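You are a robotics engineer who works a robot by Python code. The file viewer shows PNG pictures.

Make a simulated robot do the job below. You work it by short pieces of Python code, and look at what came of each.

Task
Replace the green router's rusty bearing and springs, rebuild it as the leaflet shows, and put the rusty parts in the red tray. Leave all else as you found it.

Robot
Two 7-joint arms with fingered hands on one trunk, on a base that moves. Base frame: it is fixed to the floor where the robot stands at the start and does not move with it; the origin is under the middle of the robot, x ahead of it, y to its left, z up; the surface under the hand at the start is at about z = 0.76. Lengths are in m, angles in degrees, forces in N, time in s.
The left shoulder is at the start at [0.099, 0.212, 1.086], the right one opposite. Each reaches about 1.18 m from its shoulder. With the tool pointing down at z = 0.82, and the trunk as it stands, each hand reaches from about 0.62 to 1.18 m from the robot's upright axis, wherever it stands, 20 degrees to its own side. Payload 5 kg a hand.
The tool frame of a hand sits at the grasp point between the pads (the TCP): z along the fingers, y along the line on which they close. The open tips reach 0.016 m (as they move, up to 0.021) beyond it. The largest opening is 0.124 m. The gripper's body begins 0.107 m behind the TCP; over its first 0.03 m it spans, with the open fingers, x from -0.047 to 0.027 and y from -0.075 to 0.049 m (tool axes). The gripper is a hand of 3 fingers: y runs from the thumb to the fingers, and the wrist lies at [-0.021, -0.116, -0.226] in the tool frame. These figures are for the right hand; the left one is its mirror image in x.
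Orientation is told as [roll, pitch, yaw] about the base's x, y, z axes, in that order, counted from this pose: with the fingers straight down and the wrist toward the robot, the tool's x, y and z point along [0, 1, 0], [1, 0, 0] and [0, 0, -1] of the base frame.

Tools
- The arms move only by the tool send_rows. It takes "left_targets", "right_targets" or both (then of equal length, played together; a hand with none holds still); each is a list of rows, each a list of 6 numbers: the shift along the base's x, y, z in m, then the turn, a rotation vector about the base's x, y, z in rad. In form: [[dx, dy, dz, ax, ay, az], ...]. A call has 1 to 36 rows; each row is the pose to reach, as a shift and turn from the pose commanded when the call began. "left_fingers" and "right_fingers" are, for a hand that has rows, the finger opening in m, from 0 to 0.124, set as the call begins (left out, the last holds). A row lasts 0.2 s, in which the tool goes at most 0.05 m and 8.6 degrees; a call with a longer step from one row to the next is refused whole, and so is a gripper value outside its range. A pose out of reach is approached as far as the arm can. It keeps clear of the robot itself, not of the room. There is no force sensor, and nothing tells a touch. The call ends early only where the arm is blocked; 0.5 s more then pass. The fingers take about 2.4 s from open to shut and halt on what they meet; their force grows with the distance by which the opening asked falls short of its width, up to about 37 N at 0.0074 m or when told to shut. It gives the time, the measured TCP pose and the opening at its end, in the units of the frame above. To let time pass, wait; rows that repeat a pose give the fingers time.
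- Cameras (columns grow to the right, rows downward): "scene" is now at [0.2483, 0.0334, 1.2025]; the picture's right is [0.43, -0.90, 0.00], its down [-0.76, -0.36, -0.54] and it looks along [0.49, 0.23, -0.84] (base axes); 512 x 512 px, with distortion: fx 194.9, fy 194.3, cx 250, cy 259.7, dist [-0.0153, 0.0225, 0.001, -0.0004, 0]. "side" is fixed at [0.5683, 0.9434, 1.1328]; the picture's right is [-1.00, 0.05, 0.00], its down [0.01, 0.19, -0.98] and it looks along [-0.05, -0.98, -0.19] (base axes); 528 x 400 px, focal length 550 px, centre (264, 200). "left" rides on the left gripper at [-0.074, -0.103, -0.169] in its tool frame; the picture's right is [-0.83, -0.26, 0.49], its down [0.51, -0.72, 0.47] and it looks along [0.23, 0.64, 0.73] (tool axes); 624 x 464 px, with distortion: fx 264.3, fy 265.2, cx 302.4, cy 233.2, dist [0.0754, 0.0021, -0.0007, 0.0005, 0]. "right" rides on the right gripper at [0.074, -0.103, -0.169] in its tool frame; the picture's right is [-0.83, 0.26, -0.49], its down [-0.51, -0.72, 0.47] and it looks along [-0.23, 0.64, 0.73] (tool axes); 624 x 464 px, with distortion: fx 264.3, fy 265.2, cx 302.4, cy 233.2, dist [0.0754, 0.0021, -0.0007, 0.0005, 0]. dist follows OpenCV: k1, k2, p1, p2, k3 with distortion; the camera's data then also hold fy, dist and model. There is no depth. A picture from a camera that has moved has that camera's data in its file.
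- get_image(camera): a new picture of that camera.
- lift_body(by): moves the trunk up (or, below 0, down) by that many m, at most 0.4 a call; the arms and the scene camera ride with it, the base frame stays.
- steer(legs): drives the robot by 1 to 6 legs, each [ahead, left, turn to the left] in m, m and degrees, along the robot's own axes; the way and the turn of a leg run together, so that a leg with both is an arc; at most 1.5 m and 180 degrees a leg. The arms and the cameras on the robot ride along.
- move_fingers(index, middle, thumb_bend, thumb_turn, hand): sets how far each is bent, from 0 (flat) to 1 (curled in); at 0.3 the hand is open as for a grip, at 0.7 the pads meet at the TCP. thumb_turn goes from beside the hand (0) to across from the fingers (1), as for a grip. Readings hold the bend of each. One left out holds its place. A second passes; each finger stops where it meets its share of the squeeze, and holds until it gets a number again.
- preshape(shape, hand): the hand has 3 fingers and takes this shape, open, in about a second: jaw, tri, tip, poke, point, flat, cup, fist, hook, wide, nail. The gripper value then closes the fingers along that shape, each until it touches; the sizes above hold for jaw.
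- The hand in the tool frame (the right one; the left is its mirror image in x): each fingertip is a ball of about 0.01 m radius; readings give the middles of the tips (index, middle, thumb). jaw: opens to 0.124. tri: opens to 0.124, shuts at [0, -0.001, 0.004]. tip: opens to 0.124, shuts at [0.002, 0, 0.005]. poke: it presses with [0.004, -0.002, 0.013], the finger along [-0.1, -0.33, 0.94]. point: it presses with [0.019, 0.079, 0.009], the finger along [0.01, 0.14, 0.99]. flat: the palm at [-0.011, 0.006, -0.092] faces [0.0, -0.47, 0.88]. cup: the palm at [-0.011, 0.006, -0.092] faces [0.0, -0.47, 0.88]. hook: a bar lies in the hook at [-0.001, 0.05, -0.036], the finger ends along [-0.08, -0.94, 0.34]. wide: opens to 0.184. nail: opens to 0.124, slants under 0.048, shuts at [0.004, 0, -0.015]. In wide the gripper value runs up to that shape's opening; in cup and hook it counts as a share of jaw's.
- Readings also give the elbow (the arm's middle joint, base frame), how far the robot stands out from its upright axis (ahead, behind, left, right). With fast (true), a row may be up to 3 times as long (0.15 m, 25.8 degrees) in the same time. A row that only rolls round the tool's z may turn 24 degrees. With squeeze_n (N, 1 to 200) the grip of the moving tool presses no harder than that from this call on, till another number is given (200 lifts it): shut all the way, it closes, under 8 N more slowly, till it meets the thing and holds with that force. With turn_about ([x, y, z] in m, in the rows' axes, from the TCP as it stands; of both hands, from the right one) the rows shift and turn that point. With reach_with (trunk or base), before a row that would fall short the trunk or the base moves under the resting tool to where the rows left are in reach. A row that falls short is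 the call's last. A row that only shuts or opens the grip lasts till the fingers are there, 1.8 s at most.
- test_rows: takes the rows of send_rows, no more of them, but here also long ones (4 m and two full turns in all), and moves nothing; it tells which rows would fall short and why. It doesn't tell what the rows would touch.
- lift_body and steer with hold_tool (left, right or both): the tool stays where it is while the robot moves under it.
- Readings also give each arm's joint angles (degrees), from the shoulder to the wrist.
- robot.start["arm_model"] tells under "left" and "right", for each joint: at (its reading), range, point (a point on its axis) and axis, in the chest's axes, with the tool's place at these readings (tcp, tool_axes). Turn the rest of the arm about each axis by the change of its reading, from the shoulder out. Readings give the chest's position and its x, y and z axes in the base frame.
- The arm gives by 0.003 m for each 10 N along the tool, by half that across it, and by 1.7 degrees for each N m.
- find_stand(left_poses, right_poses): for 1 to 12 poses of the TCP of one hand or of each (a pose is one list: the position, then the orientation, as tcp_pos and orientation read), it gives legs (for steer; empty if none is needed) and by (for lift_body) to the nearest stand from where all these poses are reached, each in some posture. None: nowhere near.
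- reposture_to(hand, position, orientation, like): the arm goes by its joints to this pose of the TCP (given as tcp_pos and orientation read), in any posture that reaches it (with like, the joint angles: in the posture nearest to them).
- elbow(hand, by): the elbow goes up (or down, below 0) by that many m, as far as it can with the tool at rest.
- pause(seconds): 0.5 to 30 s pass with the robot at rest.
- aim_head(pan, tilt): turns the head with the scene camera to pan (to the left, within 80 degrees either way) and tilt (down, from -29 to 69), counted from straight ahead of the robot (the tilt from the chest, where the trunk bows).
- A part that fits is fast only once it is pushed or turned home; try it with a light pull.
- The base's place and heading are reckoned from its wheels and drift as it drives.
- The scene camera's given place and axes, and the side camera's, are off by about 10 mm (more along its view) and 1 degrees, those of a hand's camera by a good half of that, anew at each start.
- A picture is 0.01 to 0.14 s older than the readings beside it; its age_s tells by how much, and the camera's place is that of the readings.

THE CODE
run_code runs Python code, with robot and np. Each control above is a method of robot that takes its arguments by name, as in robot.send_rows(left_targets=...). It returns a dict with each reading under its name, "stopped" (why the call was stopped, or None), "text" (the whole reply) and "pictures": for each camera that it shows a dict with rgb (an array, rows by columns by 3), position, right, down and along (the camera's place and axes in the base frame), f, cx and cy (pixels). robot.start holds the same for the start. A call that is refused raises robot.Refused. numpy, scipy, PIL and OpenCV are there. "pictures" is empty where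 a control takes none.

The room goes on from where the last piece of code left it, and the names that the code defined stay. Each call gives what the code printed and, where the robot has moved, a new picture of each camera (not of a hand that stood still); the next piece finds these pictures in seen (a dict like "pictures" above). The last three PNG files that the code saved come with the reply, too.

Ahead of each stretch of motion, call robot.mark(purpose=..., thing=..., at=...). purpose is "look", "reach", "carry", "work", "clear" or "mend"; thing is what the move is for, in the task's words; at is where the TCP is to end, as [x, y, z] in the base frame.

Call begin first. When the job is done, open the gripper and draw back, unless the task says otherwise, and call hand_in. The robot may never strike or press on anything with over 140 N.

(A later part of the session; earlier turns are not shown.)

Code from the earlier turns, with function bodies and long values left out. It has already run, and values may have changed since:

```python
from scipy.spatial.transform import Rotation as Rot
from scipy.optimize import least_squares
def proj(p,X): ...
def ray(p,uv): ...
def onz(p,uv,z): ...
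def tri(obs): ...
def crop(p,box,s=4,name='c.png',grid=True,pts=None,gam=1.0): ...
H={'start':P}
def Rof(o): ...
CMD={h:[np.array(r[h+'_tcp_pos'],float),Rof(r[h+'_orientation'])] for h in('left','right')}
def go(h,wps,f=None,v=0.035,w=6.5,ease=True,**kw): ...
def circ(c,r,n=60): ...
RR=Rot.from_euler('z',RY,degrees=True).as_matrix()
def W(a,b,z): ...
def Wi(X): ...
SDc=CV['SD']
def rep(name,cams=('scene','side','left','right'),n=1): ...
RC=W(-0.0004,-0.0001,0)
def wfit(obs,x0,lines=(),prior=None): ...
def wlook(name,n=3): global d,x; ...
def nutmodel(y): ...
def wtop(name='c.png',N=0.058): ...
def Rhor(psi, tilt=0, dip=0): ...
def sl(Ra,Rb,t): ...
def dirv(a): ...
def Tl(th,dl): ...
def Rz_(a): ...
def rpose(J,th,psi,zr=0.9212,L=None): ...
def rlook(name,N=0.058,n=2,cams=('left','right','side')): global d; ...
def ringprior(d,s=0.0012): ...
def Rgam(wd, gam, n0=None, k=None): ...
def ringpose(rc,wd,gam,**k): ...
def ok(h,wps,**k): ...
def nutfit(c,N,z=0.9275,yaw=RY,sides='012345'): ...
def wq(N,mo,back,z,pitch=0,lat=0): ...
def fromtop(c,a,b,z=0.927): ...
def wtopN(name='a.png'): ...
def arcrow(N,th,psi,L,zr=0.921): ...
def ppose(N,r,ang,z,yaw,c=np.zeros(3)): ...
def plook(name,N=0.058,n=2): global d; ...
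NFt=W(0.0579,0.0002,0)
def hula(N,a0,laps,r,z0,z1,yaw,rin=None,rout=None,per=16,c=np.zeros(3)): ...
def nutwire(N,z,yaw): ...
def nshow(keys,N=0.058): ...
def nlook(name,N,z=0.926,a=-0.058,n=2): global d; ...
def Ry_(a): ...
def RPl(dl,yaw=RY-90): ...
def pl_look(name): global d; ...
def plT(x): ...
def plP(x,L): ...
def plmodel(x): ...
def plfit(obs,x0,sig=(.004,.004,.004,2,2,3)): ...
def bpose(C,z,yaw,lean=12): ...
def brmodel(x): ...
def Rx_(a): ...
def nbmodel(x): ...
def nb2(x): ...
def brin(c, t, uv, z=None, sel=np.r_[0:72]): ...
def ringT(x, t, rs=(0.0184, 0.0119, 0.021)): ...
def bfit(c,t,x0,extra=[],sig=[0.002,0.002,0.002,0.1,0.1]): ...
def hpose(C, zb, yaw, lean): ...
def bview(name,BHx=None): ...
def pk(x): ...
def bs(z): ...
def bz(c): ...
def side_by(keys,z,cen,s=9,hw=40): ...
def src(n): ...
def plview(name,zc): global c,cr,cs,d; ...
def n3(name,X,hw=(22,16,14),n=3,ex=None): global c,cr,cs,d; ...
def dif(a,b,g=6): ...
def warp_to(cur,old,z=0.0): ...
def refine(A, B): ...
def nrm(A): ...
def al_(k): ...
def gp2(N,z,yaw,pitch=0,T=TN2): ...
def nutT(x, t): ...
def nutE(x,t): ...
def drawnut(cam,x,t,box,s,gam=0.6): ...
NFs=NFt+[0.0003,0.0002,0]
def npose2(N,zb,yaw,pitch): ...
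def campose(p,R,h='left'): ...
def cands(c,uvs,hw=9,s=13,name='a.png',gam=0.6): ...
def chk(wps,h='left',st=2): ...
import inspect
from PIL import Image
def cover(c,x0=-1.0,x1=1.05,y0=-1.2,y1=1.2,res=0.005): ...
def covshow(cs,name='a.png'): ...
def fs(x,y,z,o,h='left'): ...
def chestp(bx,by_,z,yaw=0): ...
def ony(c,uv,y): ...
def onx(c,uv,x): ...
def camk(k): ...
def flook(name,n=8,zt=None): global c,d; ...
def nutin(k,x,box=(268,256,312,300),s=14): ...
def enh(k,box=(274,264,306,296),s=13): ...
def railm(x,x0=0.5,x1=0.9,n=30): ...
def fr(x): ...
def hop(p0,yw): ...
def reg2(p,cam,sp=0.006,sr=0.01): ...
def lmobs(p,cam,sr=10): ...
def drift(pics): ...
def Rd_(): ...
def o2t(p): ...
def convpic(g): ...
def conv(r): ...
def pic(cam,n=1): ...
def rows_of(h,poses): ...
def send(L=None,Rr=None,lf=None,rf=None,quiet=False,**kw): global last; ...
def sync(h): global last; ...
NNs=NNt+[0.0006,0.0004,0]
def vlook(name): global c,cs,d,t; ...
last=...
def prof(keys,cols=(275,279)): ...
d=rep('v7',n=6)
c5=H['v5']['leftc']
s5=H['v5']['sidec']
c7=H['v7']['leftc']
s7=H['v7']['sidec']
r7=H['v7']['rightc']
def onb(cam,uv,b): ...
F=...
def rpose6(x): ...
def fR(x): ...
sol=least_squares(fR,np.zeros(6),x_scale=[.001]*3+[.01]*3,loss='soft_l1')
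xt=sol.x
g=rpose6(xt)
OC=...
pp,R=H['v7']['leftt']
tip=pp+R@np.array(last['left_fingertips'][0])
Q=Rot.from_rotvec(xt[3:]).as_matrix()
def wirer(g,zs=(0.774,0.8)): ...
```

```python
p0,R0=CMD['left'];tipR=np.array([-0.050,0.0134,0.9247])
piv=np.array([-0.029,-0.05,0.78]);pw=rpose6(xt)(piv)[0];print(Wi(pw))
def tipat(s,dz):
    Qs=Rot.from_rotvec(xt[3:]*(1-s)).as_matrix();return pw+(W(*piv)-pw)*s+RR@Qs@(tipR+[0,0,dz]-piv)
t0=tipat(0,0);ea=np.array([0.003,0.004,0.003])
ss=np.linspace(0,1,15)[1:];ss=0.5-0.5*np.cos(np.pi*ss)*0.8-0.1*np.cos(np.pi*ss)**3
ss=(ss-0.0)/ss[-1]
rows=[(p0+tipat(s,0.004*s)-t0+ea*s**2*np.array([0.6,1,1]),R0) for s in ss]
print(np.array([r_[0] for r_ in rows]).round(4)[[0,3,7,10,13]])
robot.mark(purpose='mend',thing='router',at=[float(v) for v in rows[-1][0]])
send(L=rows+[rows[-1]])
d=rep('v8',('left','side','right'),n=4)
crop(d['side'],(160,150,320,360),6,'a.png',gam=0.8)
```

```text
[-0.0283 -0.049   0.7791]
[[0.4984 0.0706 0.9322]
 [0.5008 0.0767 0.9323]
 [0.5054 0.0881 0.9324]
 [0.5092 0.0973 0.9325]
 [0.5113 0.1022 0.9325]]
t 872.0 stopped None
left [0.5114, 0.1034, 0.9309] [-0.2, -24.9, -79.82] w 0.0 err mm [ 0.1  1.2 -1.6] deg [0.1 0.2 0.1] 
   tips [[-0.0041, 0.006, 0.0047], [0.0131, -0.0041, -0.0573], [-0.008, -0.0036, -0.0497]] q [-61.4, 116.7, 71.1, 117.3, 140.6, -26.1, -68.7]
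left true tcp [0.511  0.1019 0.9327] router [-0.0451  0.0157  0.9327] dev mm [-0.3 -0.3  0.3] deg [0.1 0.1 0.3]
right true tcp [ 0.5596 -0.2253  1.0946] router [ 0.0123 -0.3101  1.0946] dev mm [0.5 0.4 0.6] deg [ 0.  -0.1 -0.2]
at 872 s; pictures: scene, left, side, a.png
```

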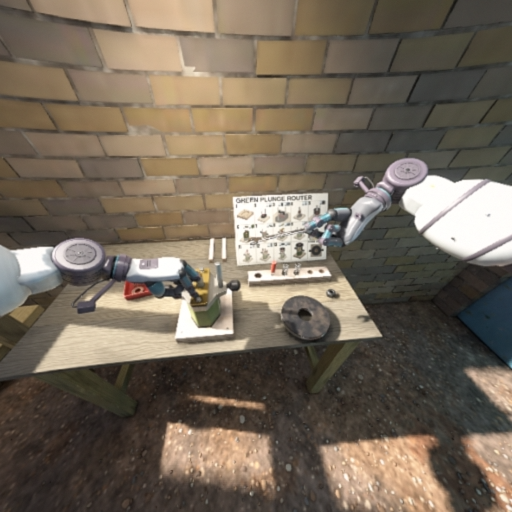

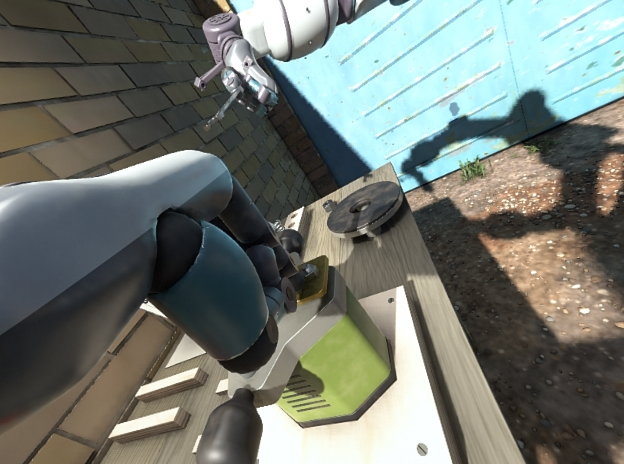

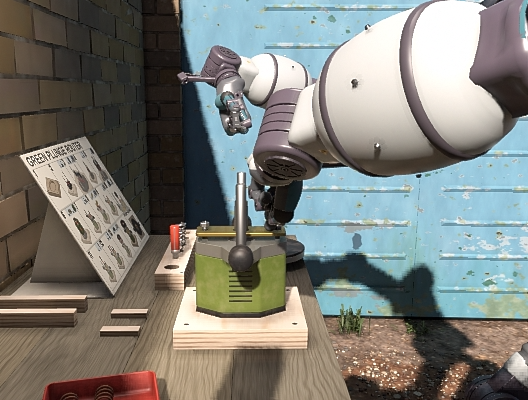

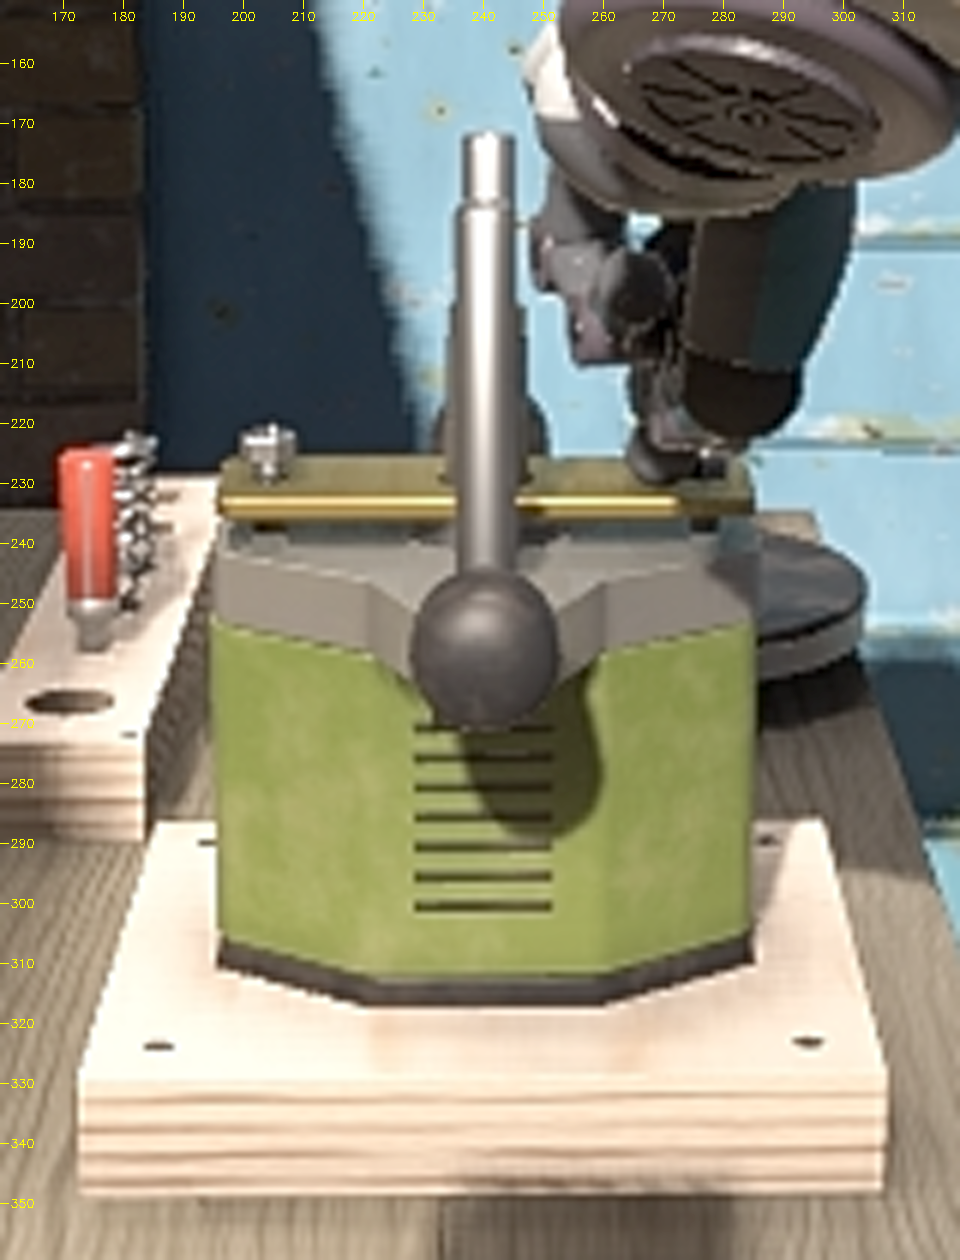

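```python
d=rep('v8',('left','side','right'),n=8);c=d['leftc']
m=proj(c,np.r_[NNs[:2],0.926])[0].round().astype(int)
a=crop(c,(m[0]-18,m[1]-18,m[0]+18,m[1]+18),20,None,gam=0.45)
b=crop(c,(m[0]-18,m[1]-18,m[0]+18,m[1]+18),20,None,gam=0.45,pts=proj(c,np.vstack([nutwire(NNs,0.921,0),circ(np.r_[NNs[:2],0.933],0.004,12)])))
Image.fromarray(np.hstack([a,b])).save('a.png')
D=np.abs(nrm(d['side']['rgb'].astype(np.float32))-nrm(H['v5']['side']['rgb'].astype(np.float32)))
Image.fromarray(np.hstack([crop(H[k]['side'],(190,210,295,245),8,None,gam=0.7) for k in('v5','v8')])).save('b.png')
cr=d['rightc'];m=proj(cr,np.r_[NNs[:2],0.926])[0].round().astype(int)
Image.fromarray(np.hstack([crop(H[k]['right'],(m[0]-14,m[1]-14,m[0]+14,m[1]+14),20,None,gam=0.5) for k in('u25','v8')])).save('c.png')
```

```text
left true tcp [0.511  0.1018 0.9328] router [-0.0451  0.0156  0.9328] dev mm [-0.3 -0.4  0.3] deg [0.1 0.1 0.3]
right true tcp [ 0.5596 -0.2253  1.0946] router [ 0.0123 -0.3101  1.0946] dev mm [0.6 0.4 0.6] deg [ 0.  -0.1 -0.2]
at 872 s; pictures: a.png, b.png, c.png
```

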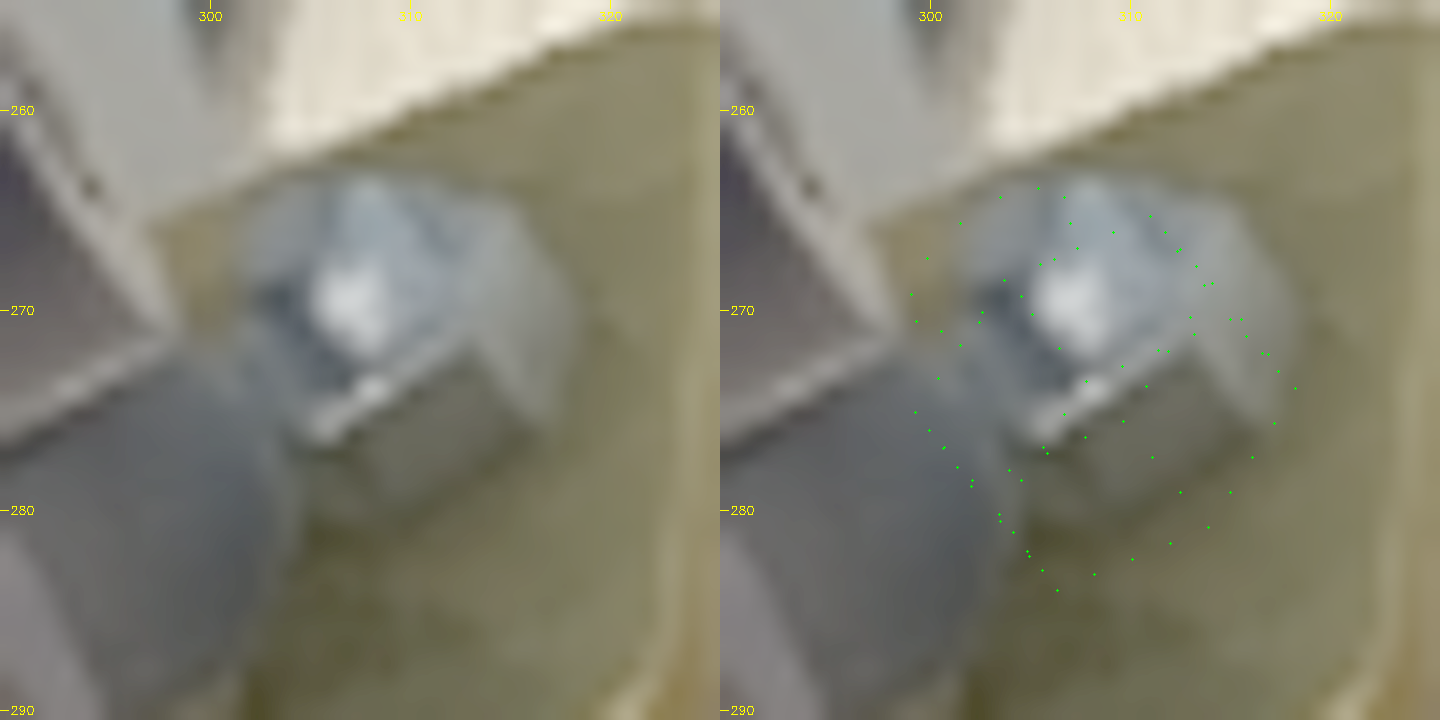

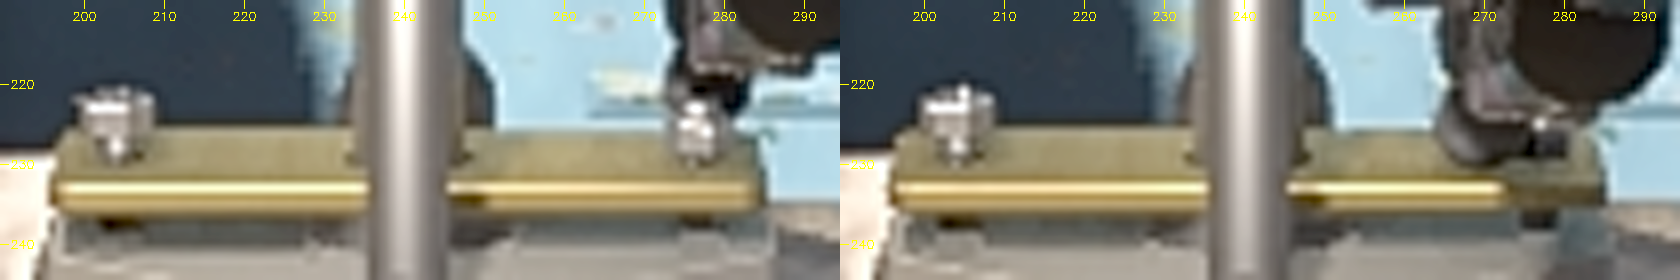

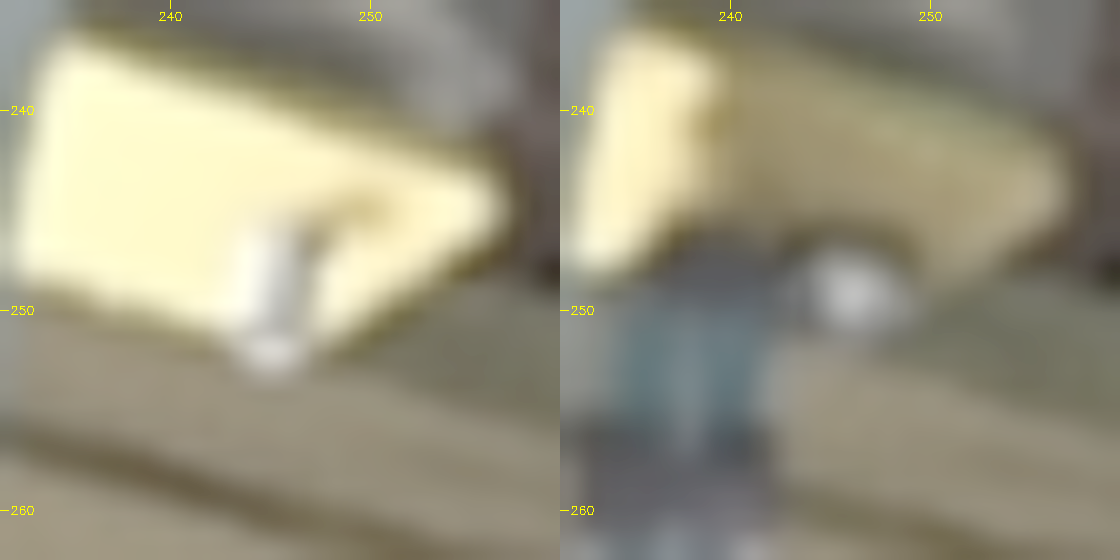

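```python
p0,R0=CMD['left']
robot.mark(purpose='reach',thing='far stud nut',at=[float(v) for v in ppose(NFs,0.021,-100,0.934,-100)[0]])
wp=[(p0+[-0.002,0.001,0.006],R0,0.005),(p0+[-0.010,-0.022,0.035],R0,0.015)]
if ok('left',wp):
    go('left',wp,v=0.02)
    d=rep('v9',('left','side'),n=8);c=d['leftc']
    m=proj(c,np.r_[NNs[:2],0.926])[0].round().astype(int)
    a=crop(c,(m[0]-16,m[1]-16,m[0]+16,m[1]+16),22,None,gam=0.5)
    b=crop(c,(m[0]-16,m[1]-16,m[0]+16,m[1]+16),22,None,gam=0.5,pts=proj(c,np.vstack([nutwire(NNs,0.921,0),circ(np.r_[NNs[:2],0.933],0.004,12)])))
    Image.fromarray(np.hstack([a,b])).save('a.png')
    Image.fromarray(np.hstack([crop(H[k]['side'],(266,215,288,237),22,None,gam=0.7) for k in('p8','p0','v9')])).save('b.png')
    prof(['p8','p0','v9'])
```

```text
t 873.8 stopped None
left [0.5, 0.081, 0.9665] [-0.2, -24.9, -79.82] w 0.0 err mm [-1.3  0.8 -1. ] deg [0.1 0.2 0.1] 
   tips [[-0.0049, 0.0022, 0.0044], [0.0131, -0.0041, -0.0573], [-0.008, -0.0036, -0.0497]] q [-54.7, 117.7, 67.6, 120.7, 139.2, -23.9, -62.9]
left true tcp [0.4995 0.0813 0.9671] router [-0.0561 -0.0053  0.9671] dev mm [-1.8  1.1 -0.4] deg [0.2 0.1 0.3]
p8 [207 202 185 108 184 137 115 255 138 142 153  57 105 102 182 110 121]
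p0 [223 219 196 180 190 178 174 255 160 161 148 152 123 125 227 117 136]
v9 [220 217 194 169 192 162 145 145 111 105 100  96 114 113 229 114 136]
at 874 s; pictures: scene, left, side, a.png, b.png
```

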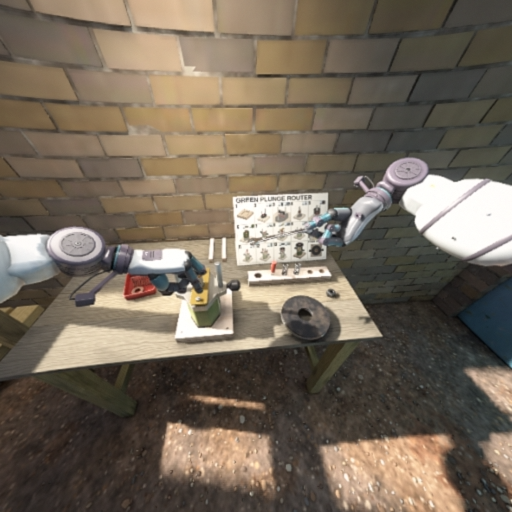

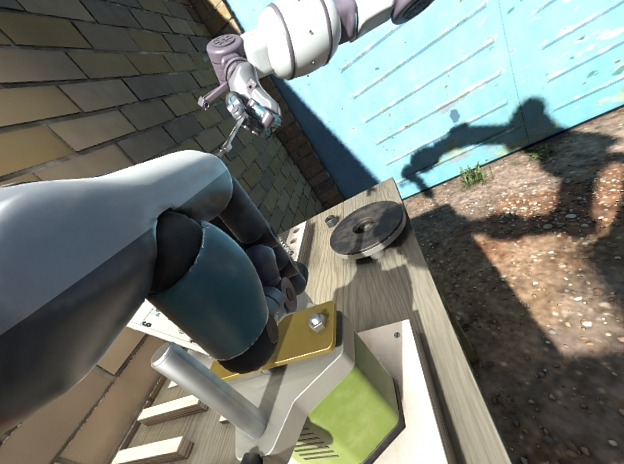

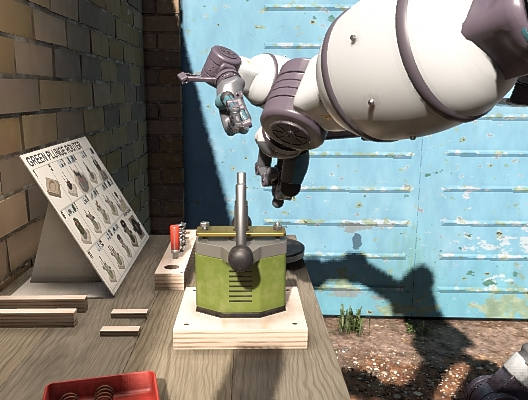

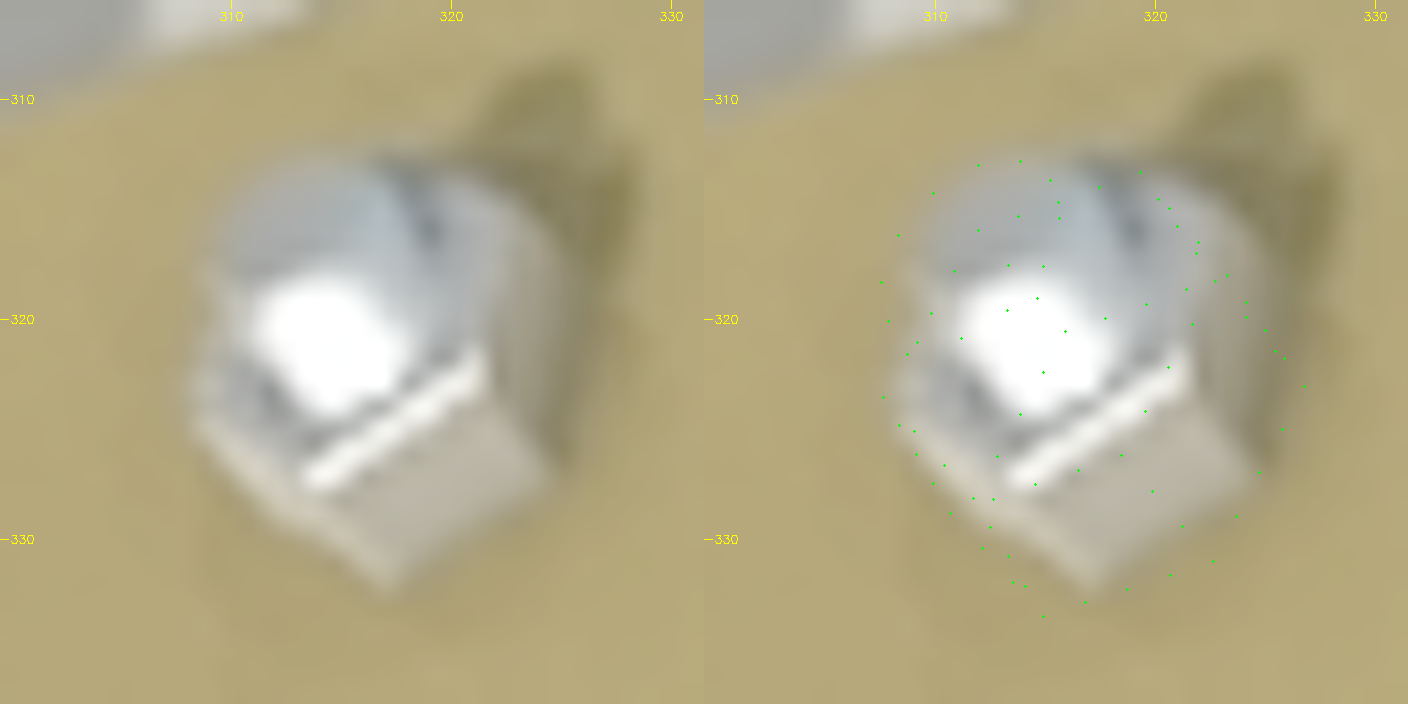

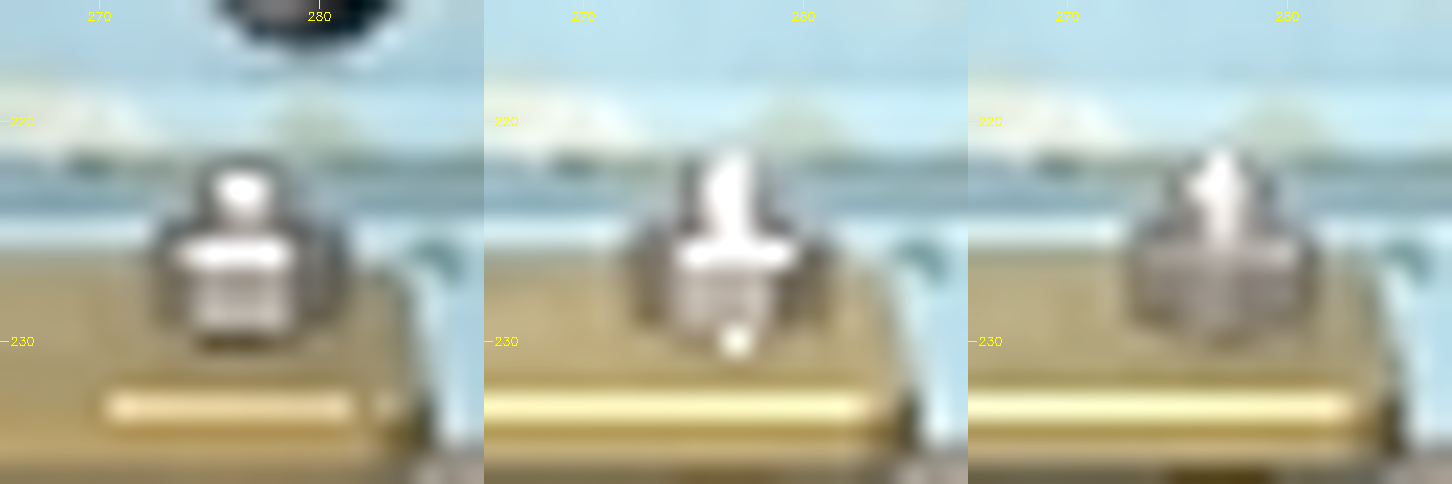

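```python
p0,R0=CMD['left']
NF2=NFs+np.array([-0.0004,-0.0004,0])
p1,R1=ppose(NF2,0.021,-100,0.934,-100,np.array([0.0008,0.0,0]))
wps=[(np.r_[p0[0]+0.008,p0[1],1.02],Rof([0,-25,-83])),(np.r_[0.555,p1[1],1.04],Rof([0,-25,-90])),(np.r_[p1[0]-0.006,p1[1],1.02],Rof([0,-25,-98])),(p1+[0,0,0.05],R1),(p1+[0,0,0.015],R1),(p1,R1,0.008)]
if ok('left',wps):
    go('left',wps,v=0.03)
    t=plook('v10',N=0.058,n=4)
    print((t-(np.r_[NF2[:2],0.934]+dirv(-100)*0.021))*1e3)
    Image.open('a.png').copy().save('b.png')
    nshow(['p1','p7','v10'],N=0.058)
```

```text
t 876.5 stopped None
left [0.617, 0.0683, 0.9361] [-0.1, -24.8, -100.02] w 0.0 err mm [ 1.7  1.9 -0.3] deg [ 0.2  0.1 -0.1] 
   tips [[-0.0049, 0.0022, 0.0044], [0.0131, -0.0041, -0.0573], [-0.008, -0.0036, -0.0497]] q [-65.5, 134.4, 79.2, 89.5, 152.2, -53.9, -86.2]
left true tcp [0.6152 0.066  0.9362] router [ 0.06   -0.0174  0.9362] dev mm [-0.1 -0.4 -0.1] deg [ 0.2 -0.   0.1]
tip [ 0.0546 -0.0205  0.9332] tool [-0.0049, 0.0022, 0.0044]
[-0.1041  0.2532 -0.8417]
at 876 s; pictures: scene, left, side, b.png, a.png
```

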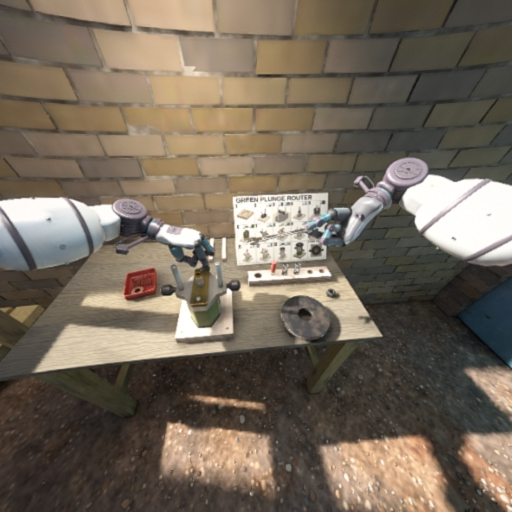

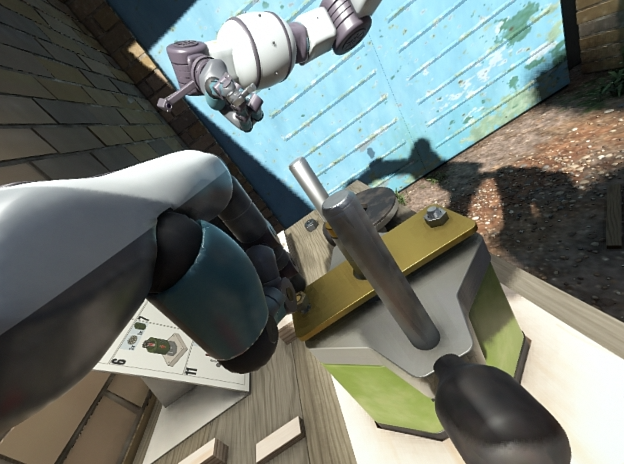

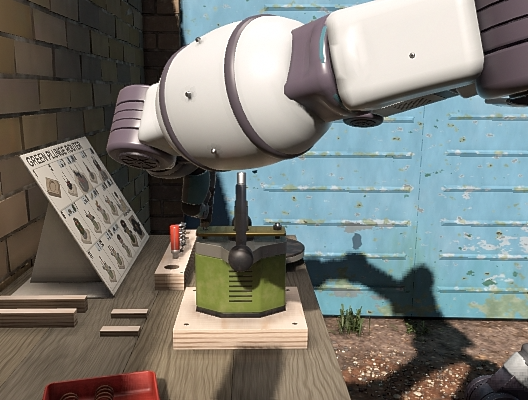

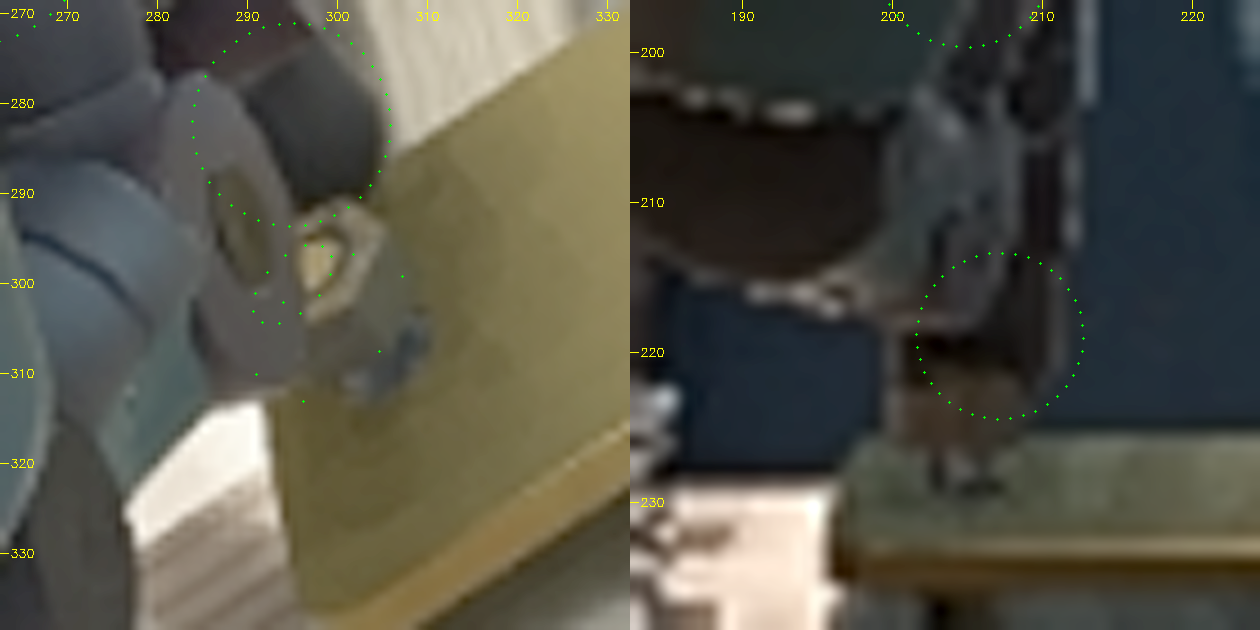

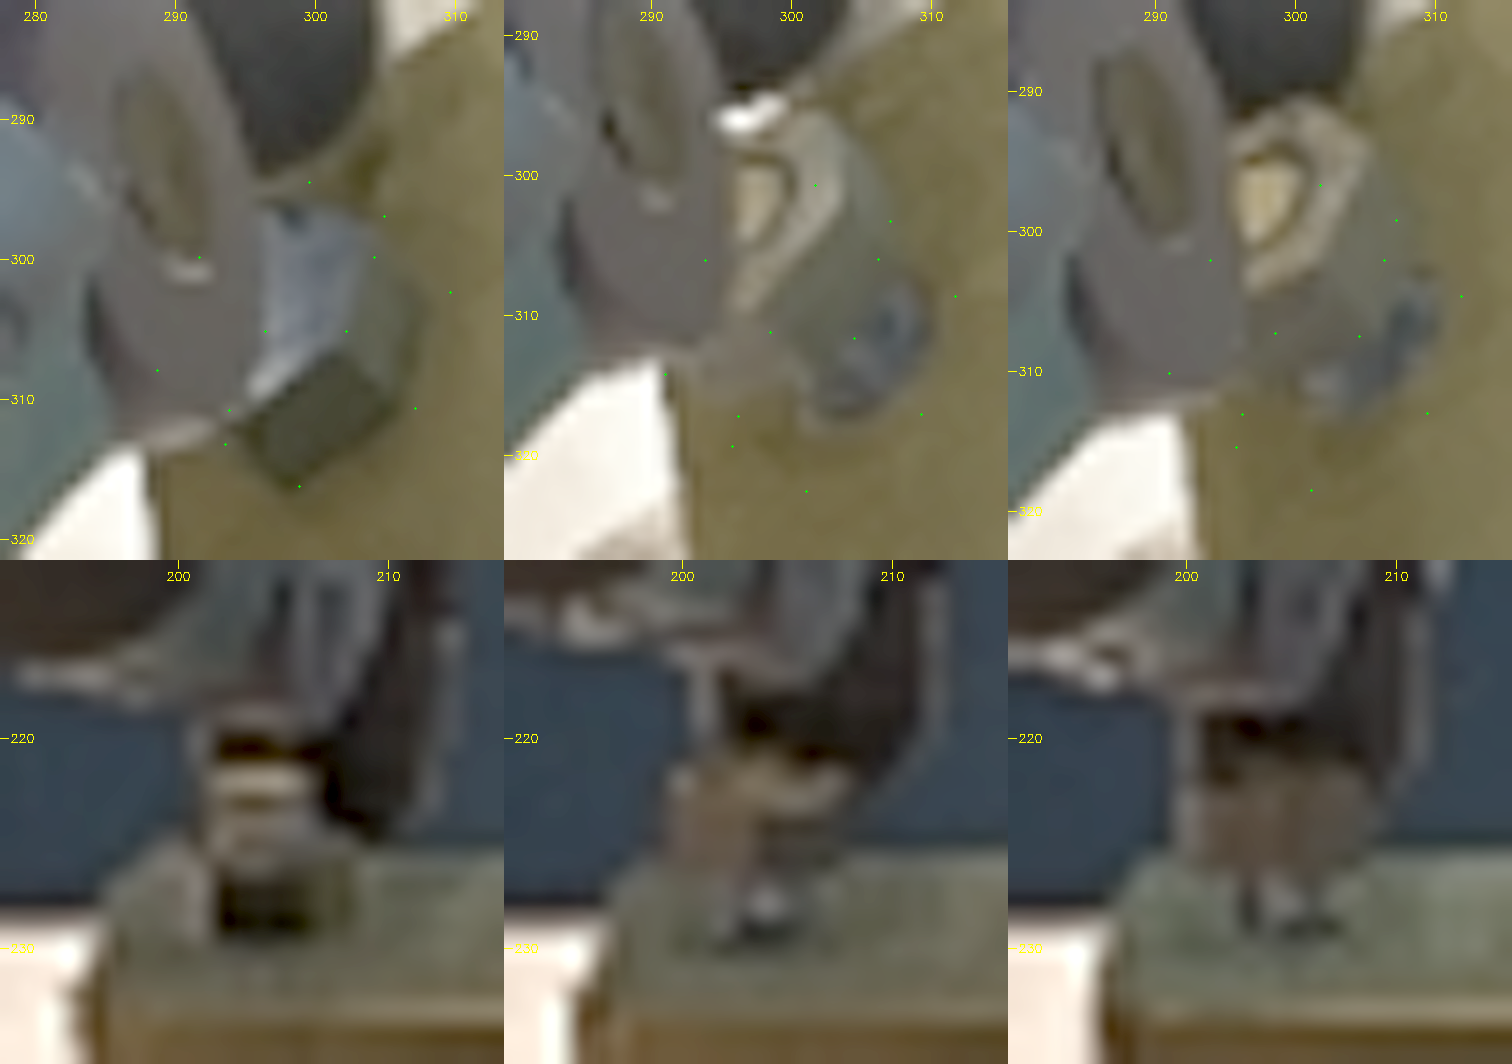

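```python
c=d['leftc'];print('far stud',onz(c,np.array([[297.3,298.0]]),0.933),NF2,'side',proj(SDc,np.r_[NF2[:2],0.93]))
print('p7',onz(H['p7']['leftc'],np.array([[296.3,301.7]]),0.933),NFt)
print('near stud',onz(c,np.array([[434.,209.5]]),0.933))
crop(c,(415,195,455,235),16,'b.png',gam=0.5,pts=proj(c,np.vstack([circ(np.r_[NNs[:2],0.933],0.004,12),nutwire(NNs,0.921,22)])))
```

```text
far stud [[0.6115 0.0829 0.933 ]] [0.6135 0.0834 0.    ] side [[204.2914 223.7937]]
p7 [[0.6121 0.0818 0.933 ]] [0.6136 0.0836 0.    ]
near stud [[0.4961 0.0881 0.933 ]]
at 876 s; pictures: b.png
```

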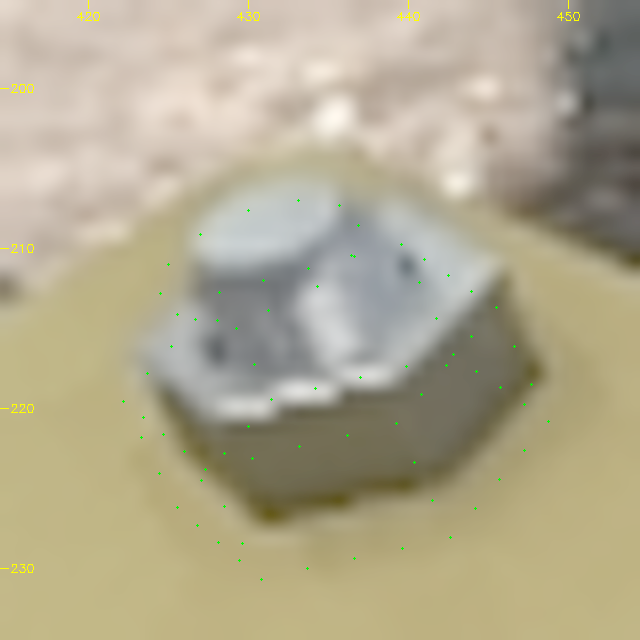

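```python
cF=np.array([0.0003,-0.0004,0.0006])
rows=hula(NF2,-100,-3,0.0112,0.934,0.9325,-100,rin=0.021,rout=0.022,c=cF)
robot.mark(purpose='work',thing='far stud nut',at=[float(v) for v in rows[-1][0]])
t_=robot.test_rows(left_targets=rows_of('left',rows[:32]))['text'];print(t_[:200])
if 'every row' in t_:
    send(L=rows)
    d=rep('v11',('left','side'),n=4)
    nshow(['p1','v10','v11'],N=0.058)
```

```text
every row is in reach
left fingertips at the last pose, as now bent (base frame): [[0.611, 0.071, 0.933], [0.634, 0.098, 0.985], [0.613, 0.099, 0.979]]
t 887.2 stopped None
left [0.6129, 0.0672, 0.9365] [-0.2, -24.8, -99.92] w 0.0 err mm [-1.8  2.2  1. ] deg [ 0.2  0.1 -0. ] 
   tips [[-0.0051, -0.0031, 0.0028], [0.0131, -0.0041, -0.0573], [-0.0077, -0.0048, -0.0498]] q [-65.5, 134.2, 79.1, 90.2, 152.0, -53.5, -85.9]
left true tcp [0.6161 0.0632 0.9337] router [ 0.061  -0.0202  0.9337] dev mm [ 1.5 -1.9 -1.8] deg [0.3 0.1 0.1]
at 887 s; pictures: scene, left, side, a.png
```

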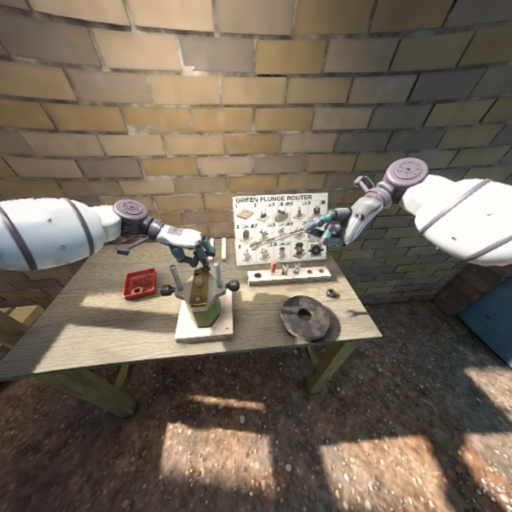

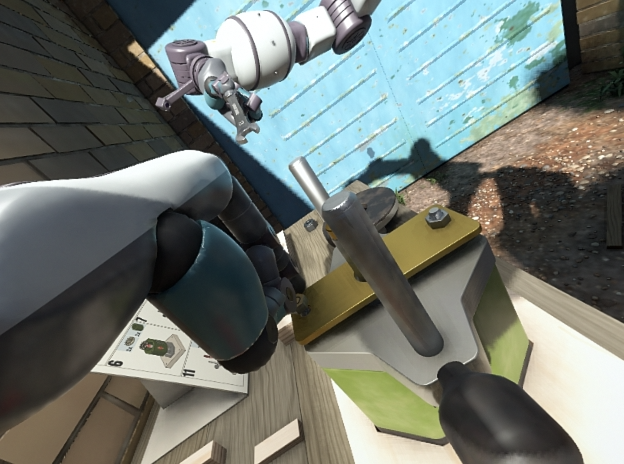

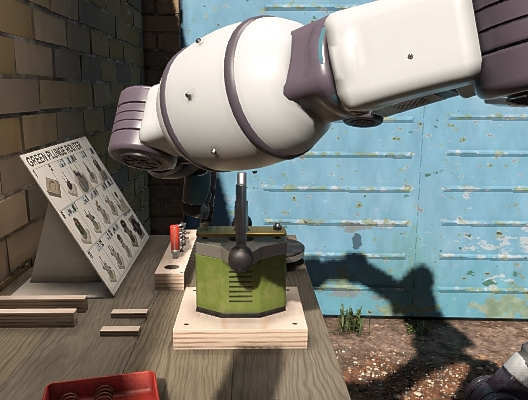

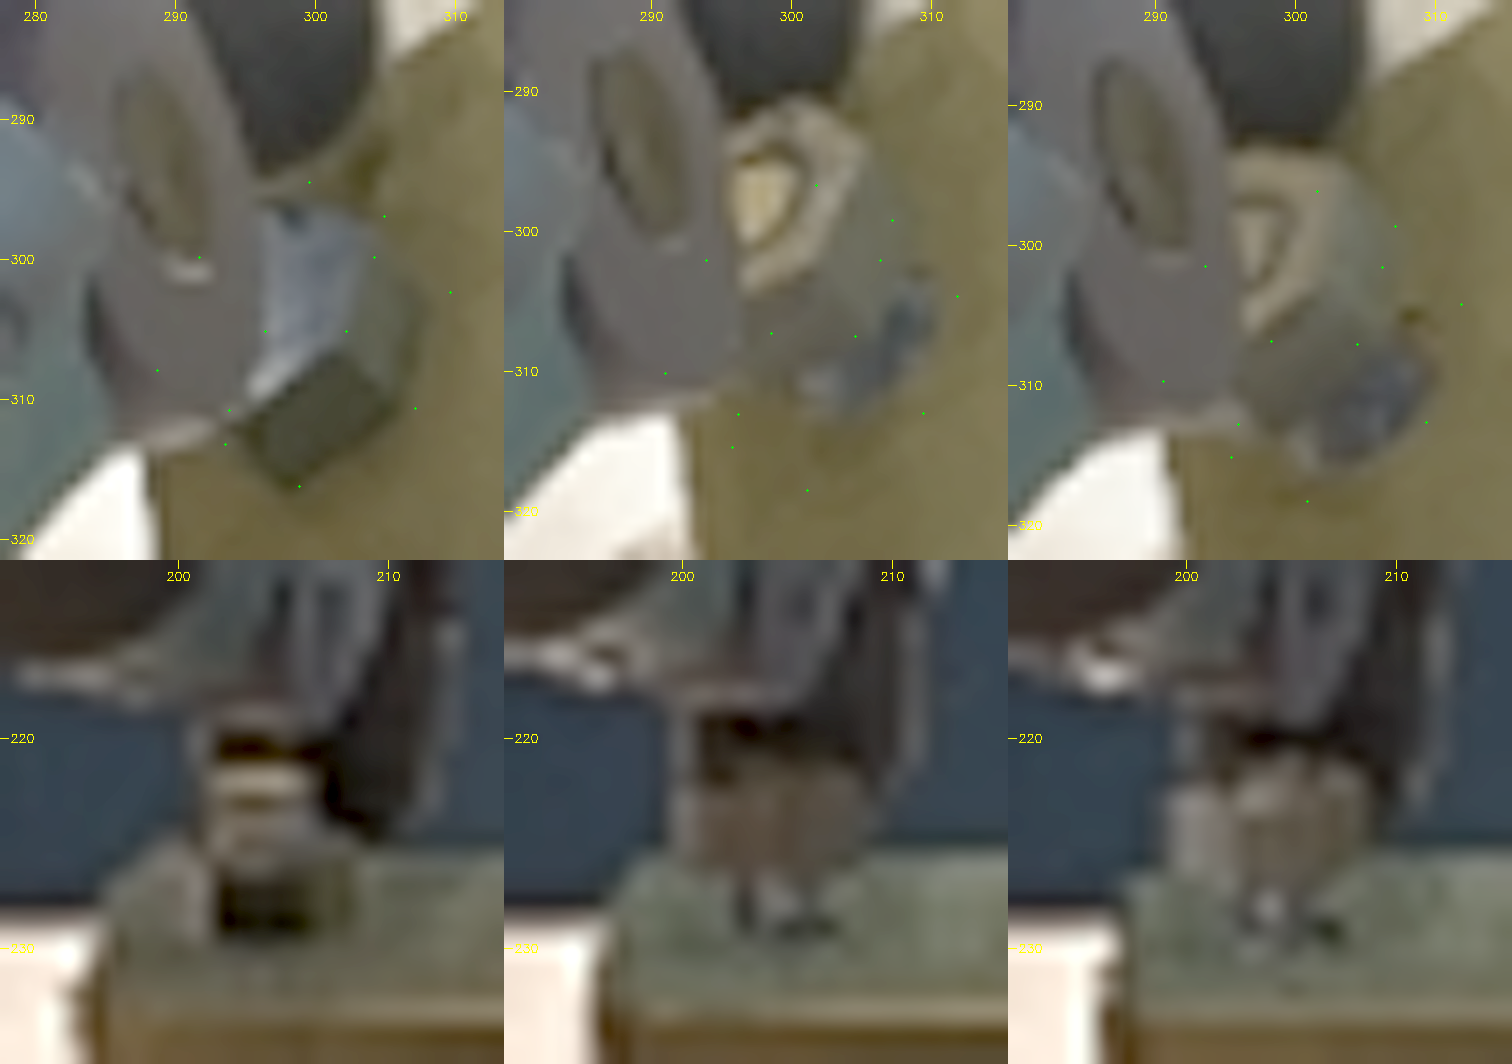

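```python
d=rep('v12',('left','side','right'),n=8)
KS=['p7','q9','q16','t26','u1c','v9','v12']
Image.fromarray(np.hstack([crop(H[k]['side'],(196,216,212,234),14,None,gam=0.55) for k in KS])).save('a.png')
prof(KS,(201,208))
cr=d['rightc'];m=proj(cr,np.r_[NF2[:2],0.929])[0].round().astype(int)
Image.fromarray(np.hstack([crop(H[k]['right'],(m[0]-14,m[1]-14,m[0]+14,m[1]+14),20,None,gam=0.6) for k in('u25','v12')])).save('b.png')
for k in('p1','p2','p3','p4','p5','p7','p9','p10','p11','q9','v4','v5','v10','v12'): print(k,H[k]['r']['left_fingertips'][0],H[k]['r']['left_bend'])
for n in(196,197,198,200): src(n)
```

```text
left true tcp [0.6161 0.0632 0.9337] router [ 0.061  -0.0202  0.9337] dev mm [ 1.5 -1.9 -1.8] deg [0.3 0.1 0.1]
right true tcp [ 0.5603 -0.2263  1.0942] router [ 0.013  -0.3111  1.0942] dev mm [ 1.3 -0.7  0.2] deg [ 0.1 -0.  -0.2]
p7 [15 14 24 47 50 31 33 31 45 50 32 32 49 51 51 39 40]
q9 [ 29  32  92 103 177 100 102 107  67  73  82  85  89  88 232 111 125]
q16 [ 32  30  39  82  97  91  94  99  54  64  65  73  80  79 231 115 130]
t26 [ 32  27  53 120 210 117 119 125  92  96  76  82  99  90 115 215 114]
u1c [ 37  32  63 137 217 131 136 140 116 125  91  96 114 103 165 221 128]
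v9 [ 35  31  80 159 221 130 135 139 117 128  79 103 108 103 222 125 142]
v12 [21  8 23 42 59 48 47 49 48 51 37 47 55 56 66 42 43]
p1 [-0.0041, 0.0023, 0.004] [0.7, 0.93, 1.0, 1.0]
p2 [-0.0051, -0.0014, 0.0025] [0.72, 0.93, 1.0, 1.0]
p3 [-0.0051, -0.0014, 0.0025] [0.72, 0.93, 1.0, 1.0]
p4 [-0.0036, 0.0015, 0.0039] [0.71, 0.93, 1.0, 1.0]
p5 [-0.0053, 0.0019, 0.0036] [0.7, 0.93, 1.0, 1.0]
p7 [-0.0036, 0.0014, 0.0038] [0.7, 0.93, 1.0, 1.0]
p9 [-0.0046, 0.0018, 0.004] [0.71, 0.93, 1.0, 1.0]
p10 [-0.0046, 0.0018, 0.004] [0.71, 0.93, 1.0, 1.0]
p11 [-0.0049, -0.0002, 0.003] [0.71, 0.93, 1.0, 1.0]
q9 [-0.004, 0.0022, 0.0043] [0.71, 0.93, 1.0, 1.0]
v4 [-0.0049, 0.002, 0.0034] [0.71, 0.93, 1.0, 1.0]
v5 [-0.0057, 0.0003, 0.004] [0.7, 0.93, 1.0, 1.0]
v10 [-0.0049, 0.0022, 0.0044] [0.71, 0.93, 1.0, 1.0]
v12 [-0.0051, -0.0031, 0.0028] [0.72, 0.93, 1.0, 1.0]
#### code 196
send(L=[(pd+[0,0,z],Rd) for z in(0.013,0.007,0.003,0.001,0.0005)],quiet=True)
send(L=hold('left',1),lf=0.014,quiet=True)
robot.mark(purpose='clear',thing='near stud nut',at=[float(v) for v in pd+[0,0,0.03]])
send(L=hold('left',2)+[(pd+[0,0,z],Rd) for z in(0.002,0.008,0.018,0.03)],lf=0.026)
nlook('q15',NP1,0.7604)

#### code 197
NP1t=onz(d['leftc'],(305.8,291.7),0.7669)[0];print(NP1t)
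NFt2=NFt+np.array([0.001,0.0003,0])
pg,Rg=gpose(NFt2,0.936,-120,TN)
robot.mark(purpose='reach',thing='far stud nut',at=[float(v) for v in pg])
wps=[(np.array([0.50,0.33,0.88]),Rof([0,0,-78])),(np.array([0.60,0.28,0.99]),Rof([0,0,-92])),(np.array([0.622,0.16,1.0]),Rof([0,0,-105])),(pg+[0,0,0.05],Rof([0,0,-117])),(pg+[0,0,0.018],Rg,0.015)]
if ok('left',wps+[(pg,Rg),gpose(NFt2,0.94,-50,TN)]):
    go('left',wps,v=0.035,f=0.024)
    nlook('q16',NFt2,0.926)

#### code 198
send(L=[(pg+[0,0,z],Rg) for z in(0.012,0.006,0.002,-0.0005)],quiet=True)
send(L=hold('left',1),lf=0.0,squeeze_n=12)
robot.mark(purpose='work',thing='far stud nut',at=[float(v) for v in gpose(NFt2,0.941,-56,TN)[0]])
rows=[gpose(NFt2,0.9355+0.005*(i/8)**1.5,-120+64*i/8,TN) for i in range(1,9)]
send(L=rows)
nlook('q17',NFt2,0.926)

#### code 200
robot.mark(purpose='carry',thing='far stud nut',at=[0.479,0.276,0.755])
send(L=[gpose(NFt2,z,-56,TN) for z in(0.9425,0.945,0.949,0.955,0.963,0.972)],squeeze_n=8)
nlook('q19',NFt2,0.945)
at 887 s; pictures: a.png, b.png
```

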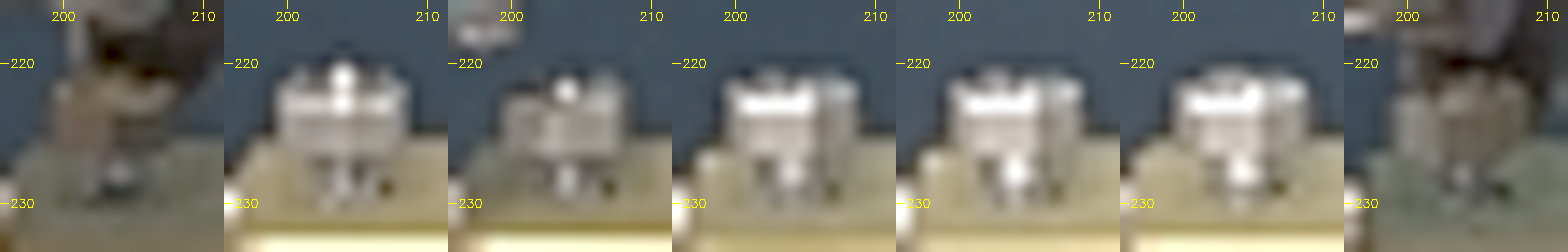

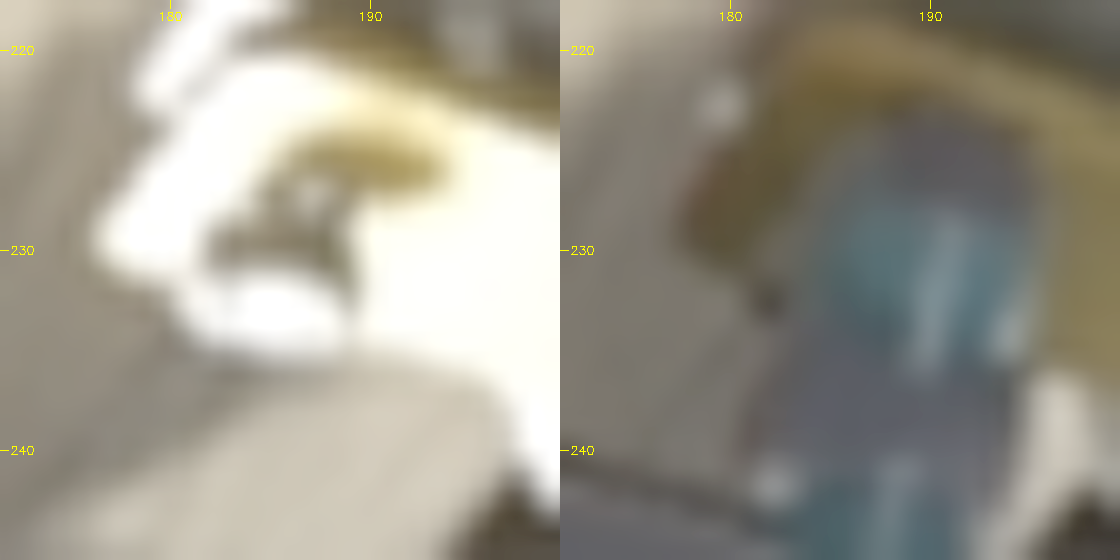

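```python
rows=hula(NF2,-100,-2,0.0115,0.9358,0.935,-100,rin=0.021,rout=0.022,c=cF+[0,-0.0006,0],per=18)
send(L=rows)
d=rep('v13',('left','side'),n=4)
nshow(['v10','v12','v13'],N=0.058)
```

```text
t 895.3 stopped None
left [0.6158, 0.0648, 0.9389] [-0.1, -24.8, -100.02] w 0.0 err mm [1.1 0.4 0.9] deg [ 0.2  0.1 -0.1] 
   tips [[-0.0053, -0.0006, 0.0031], [0.0131, -0.0041, -0.0573], [-0.0085, -0.0042, -0.0505]] q [-65.3, 134.4, 79.3, 90.1, 152.0, -53.5, -85.7]
left true tcp [0.6148 0.0632 0.9394] router [ 0.0597 -0.0202  0.9394] dev mm [ 0.2 -1.2  1.5] deg [ 0.3 -0.   0.2]
at 895 s; pictures: scene, left, side, a.png
```

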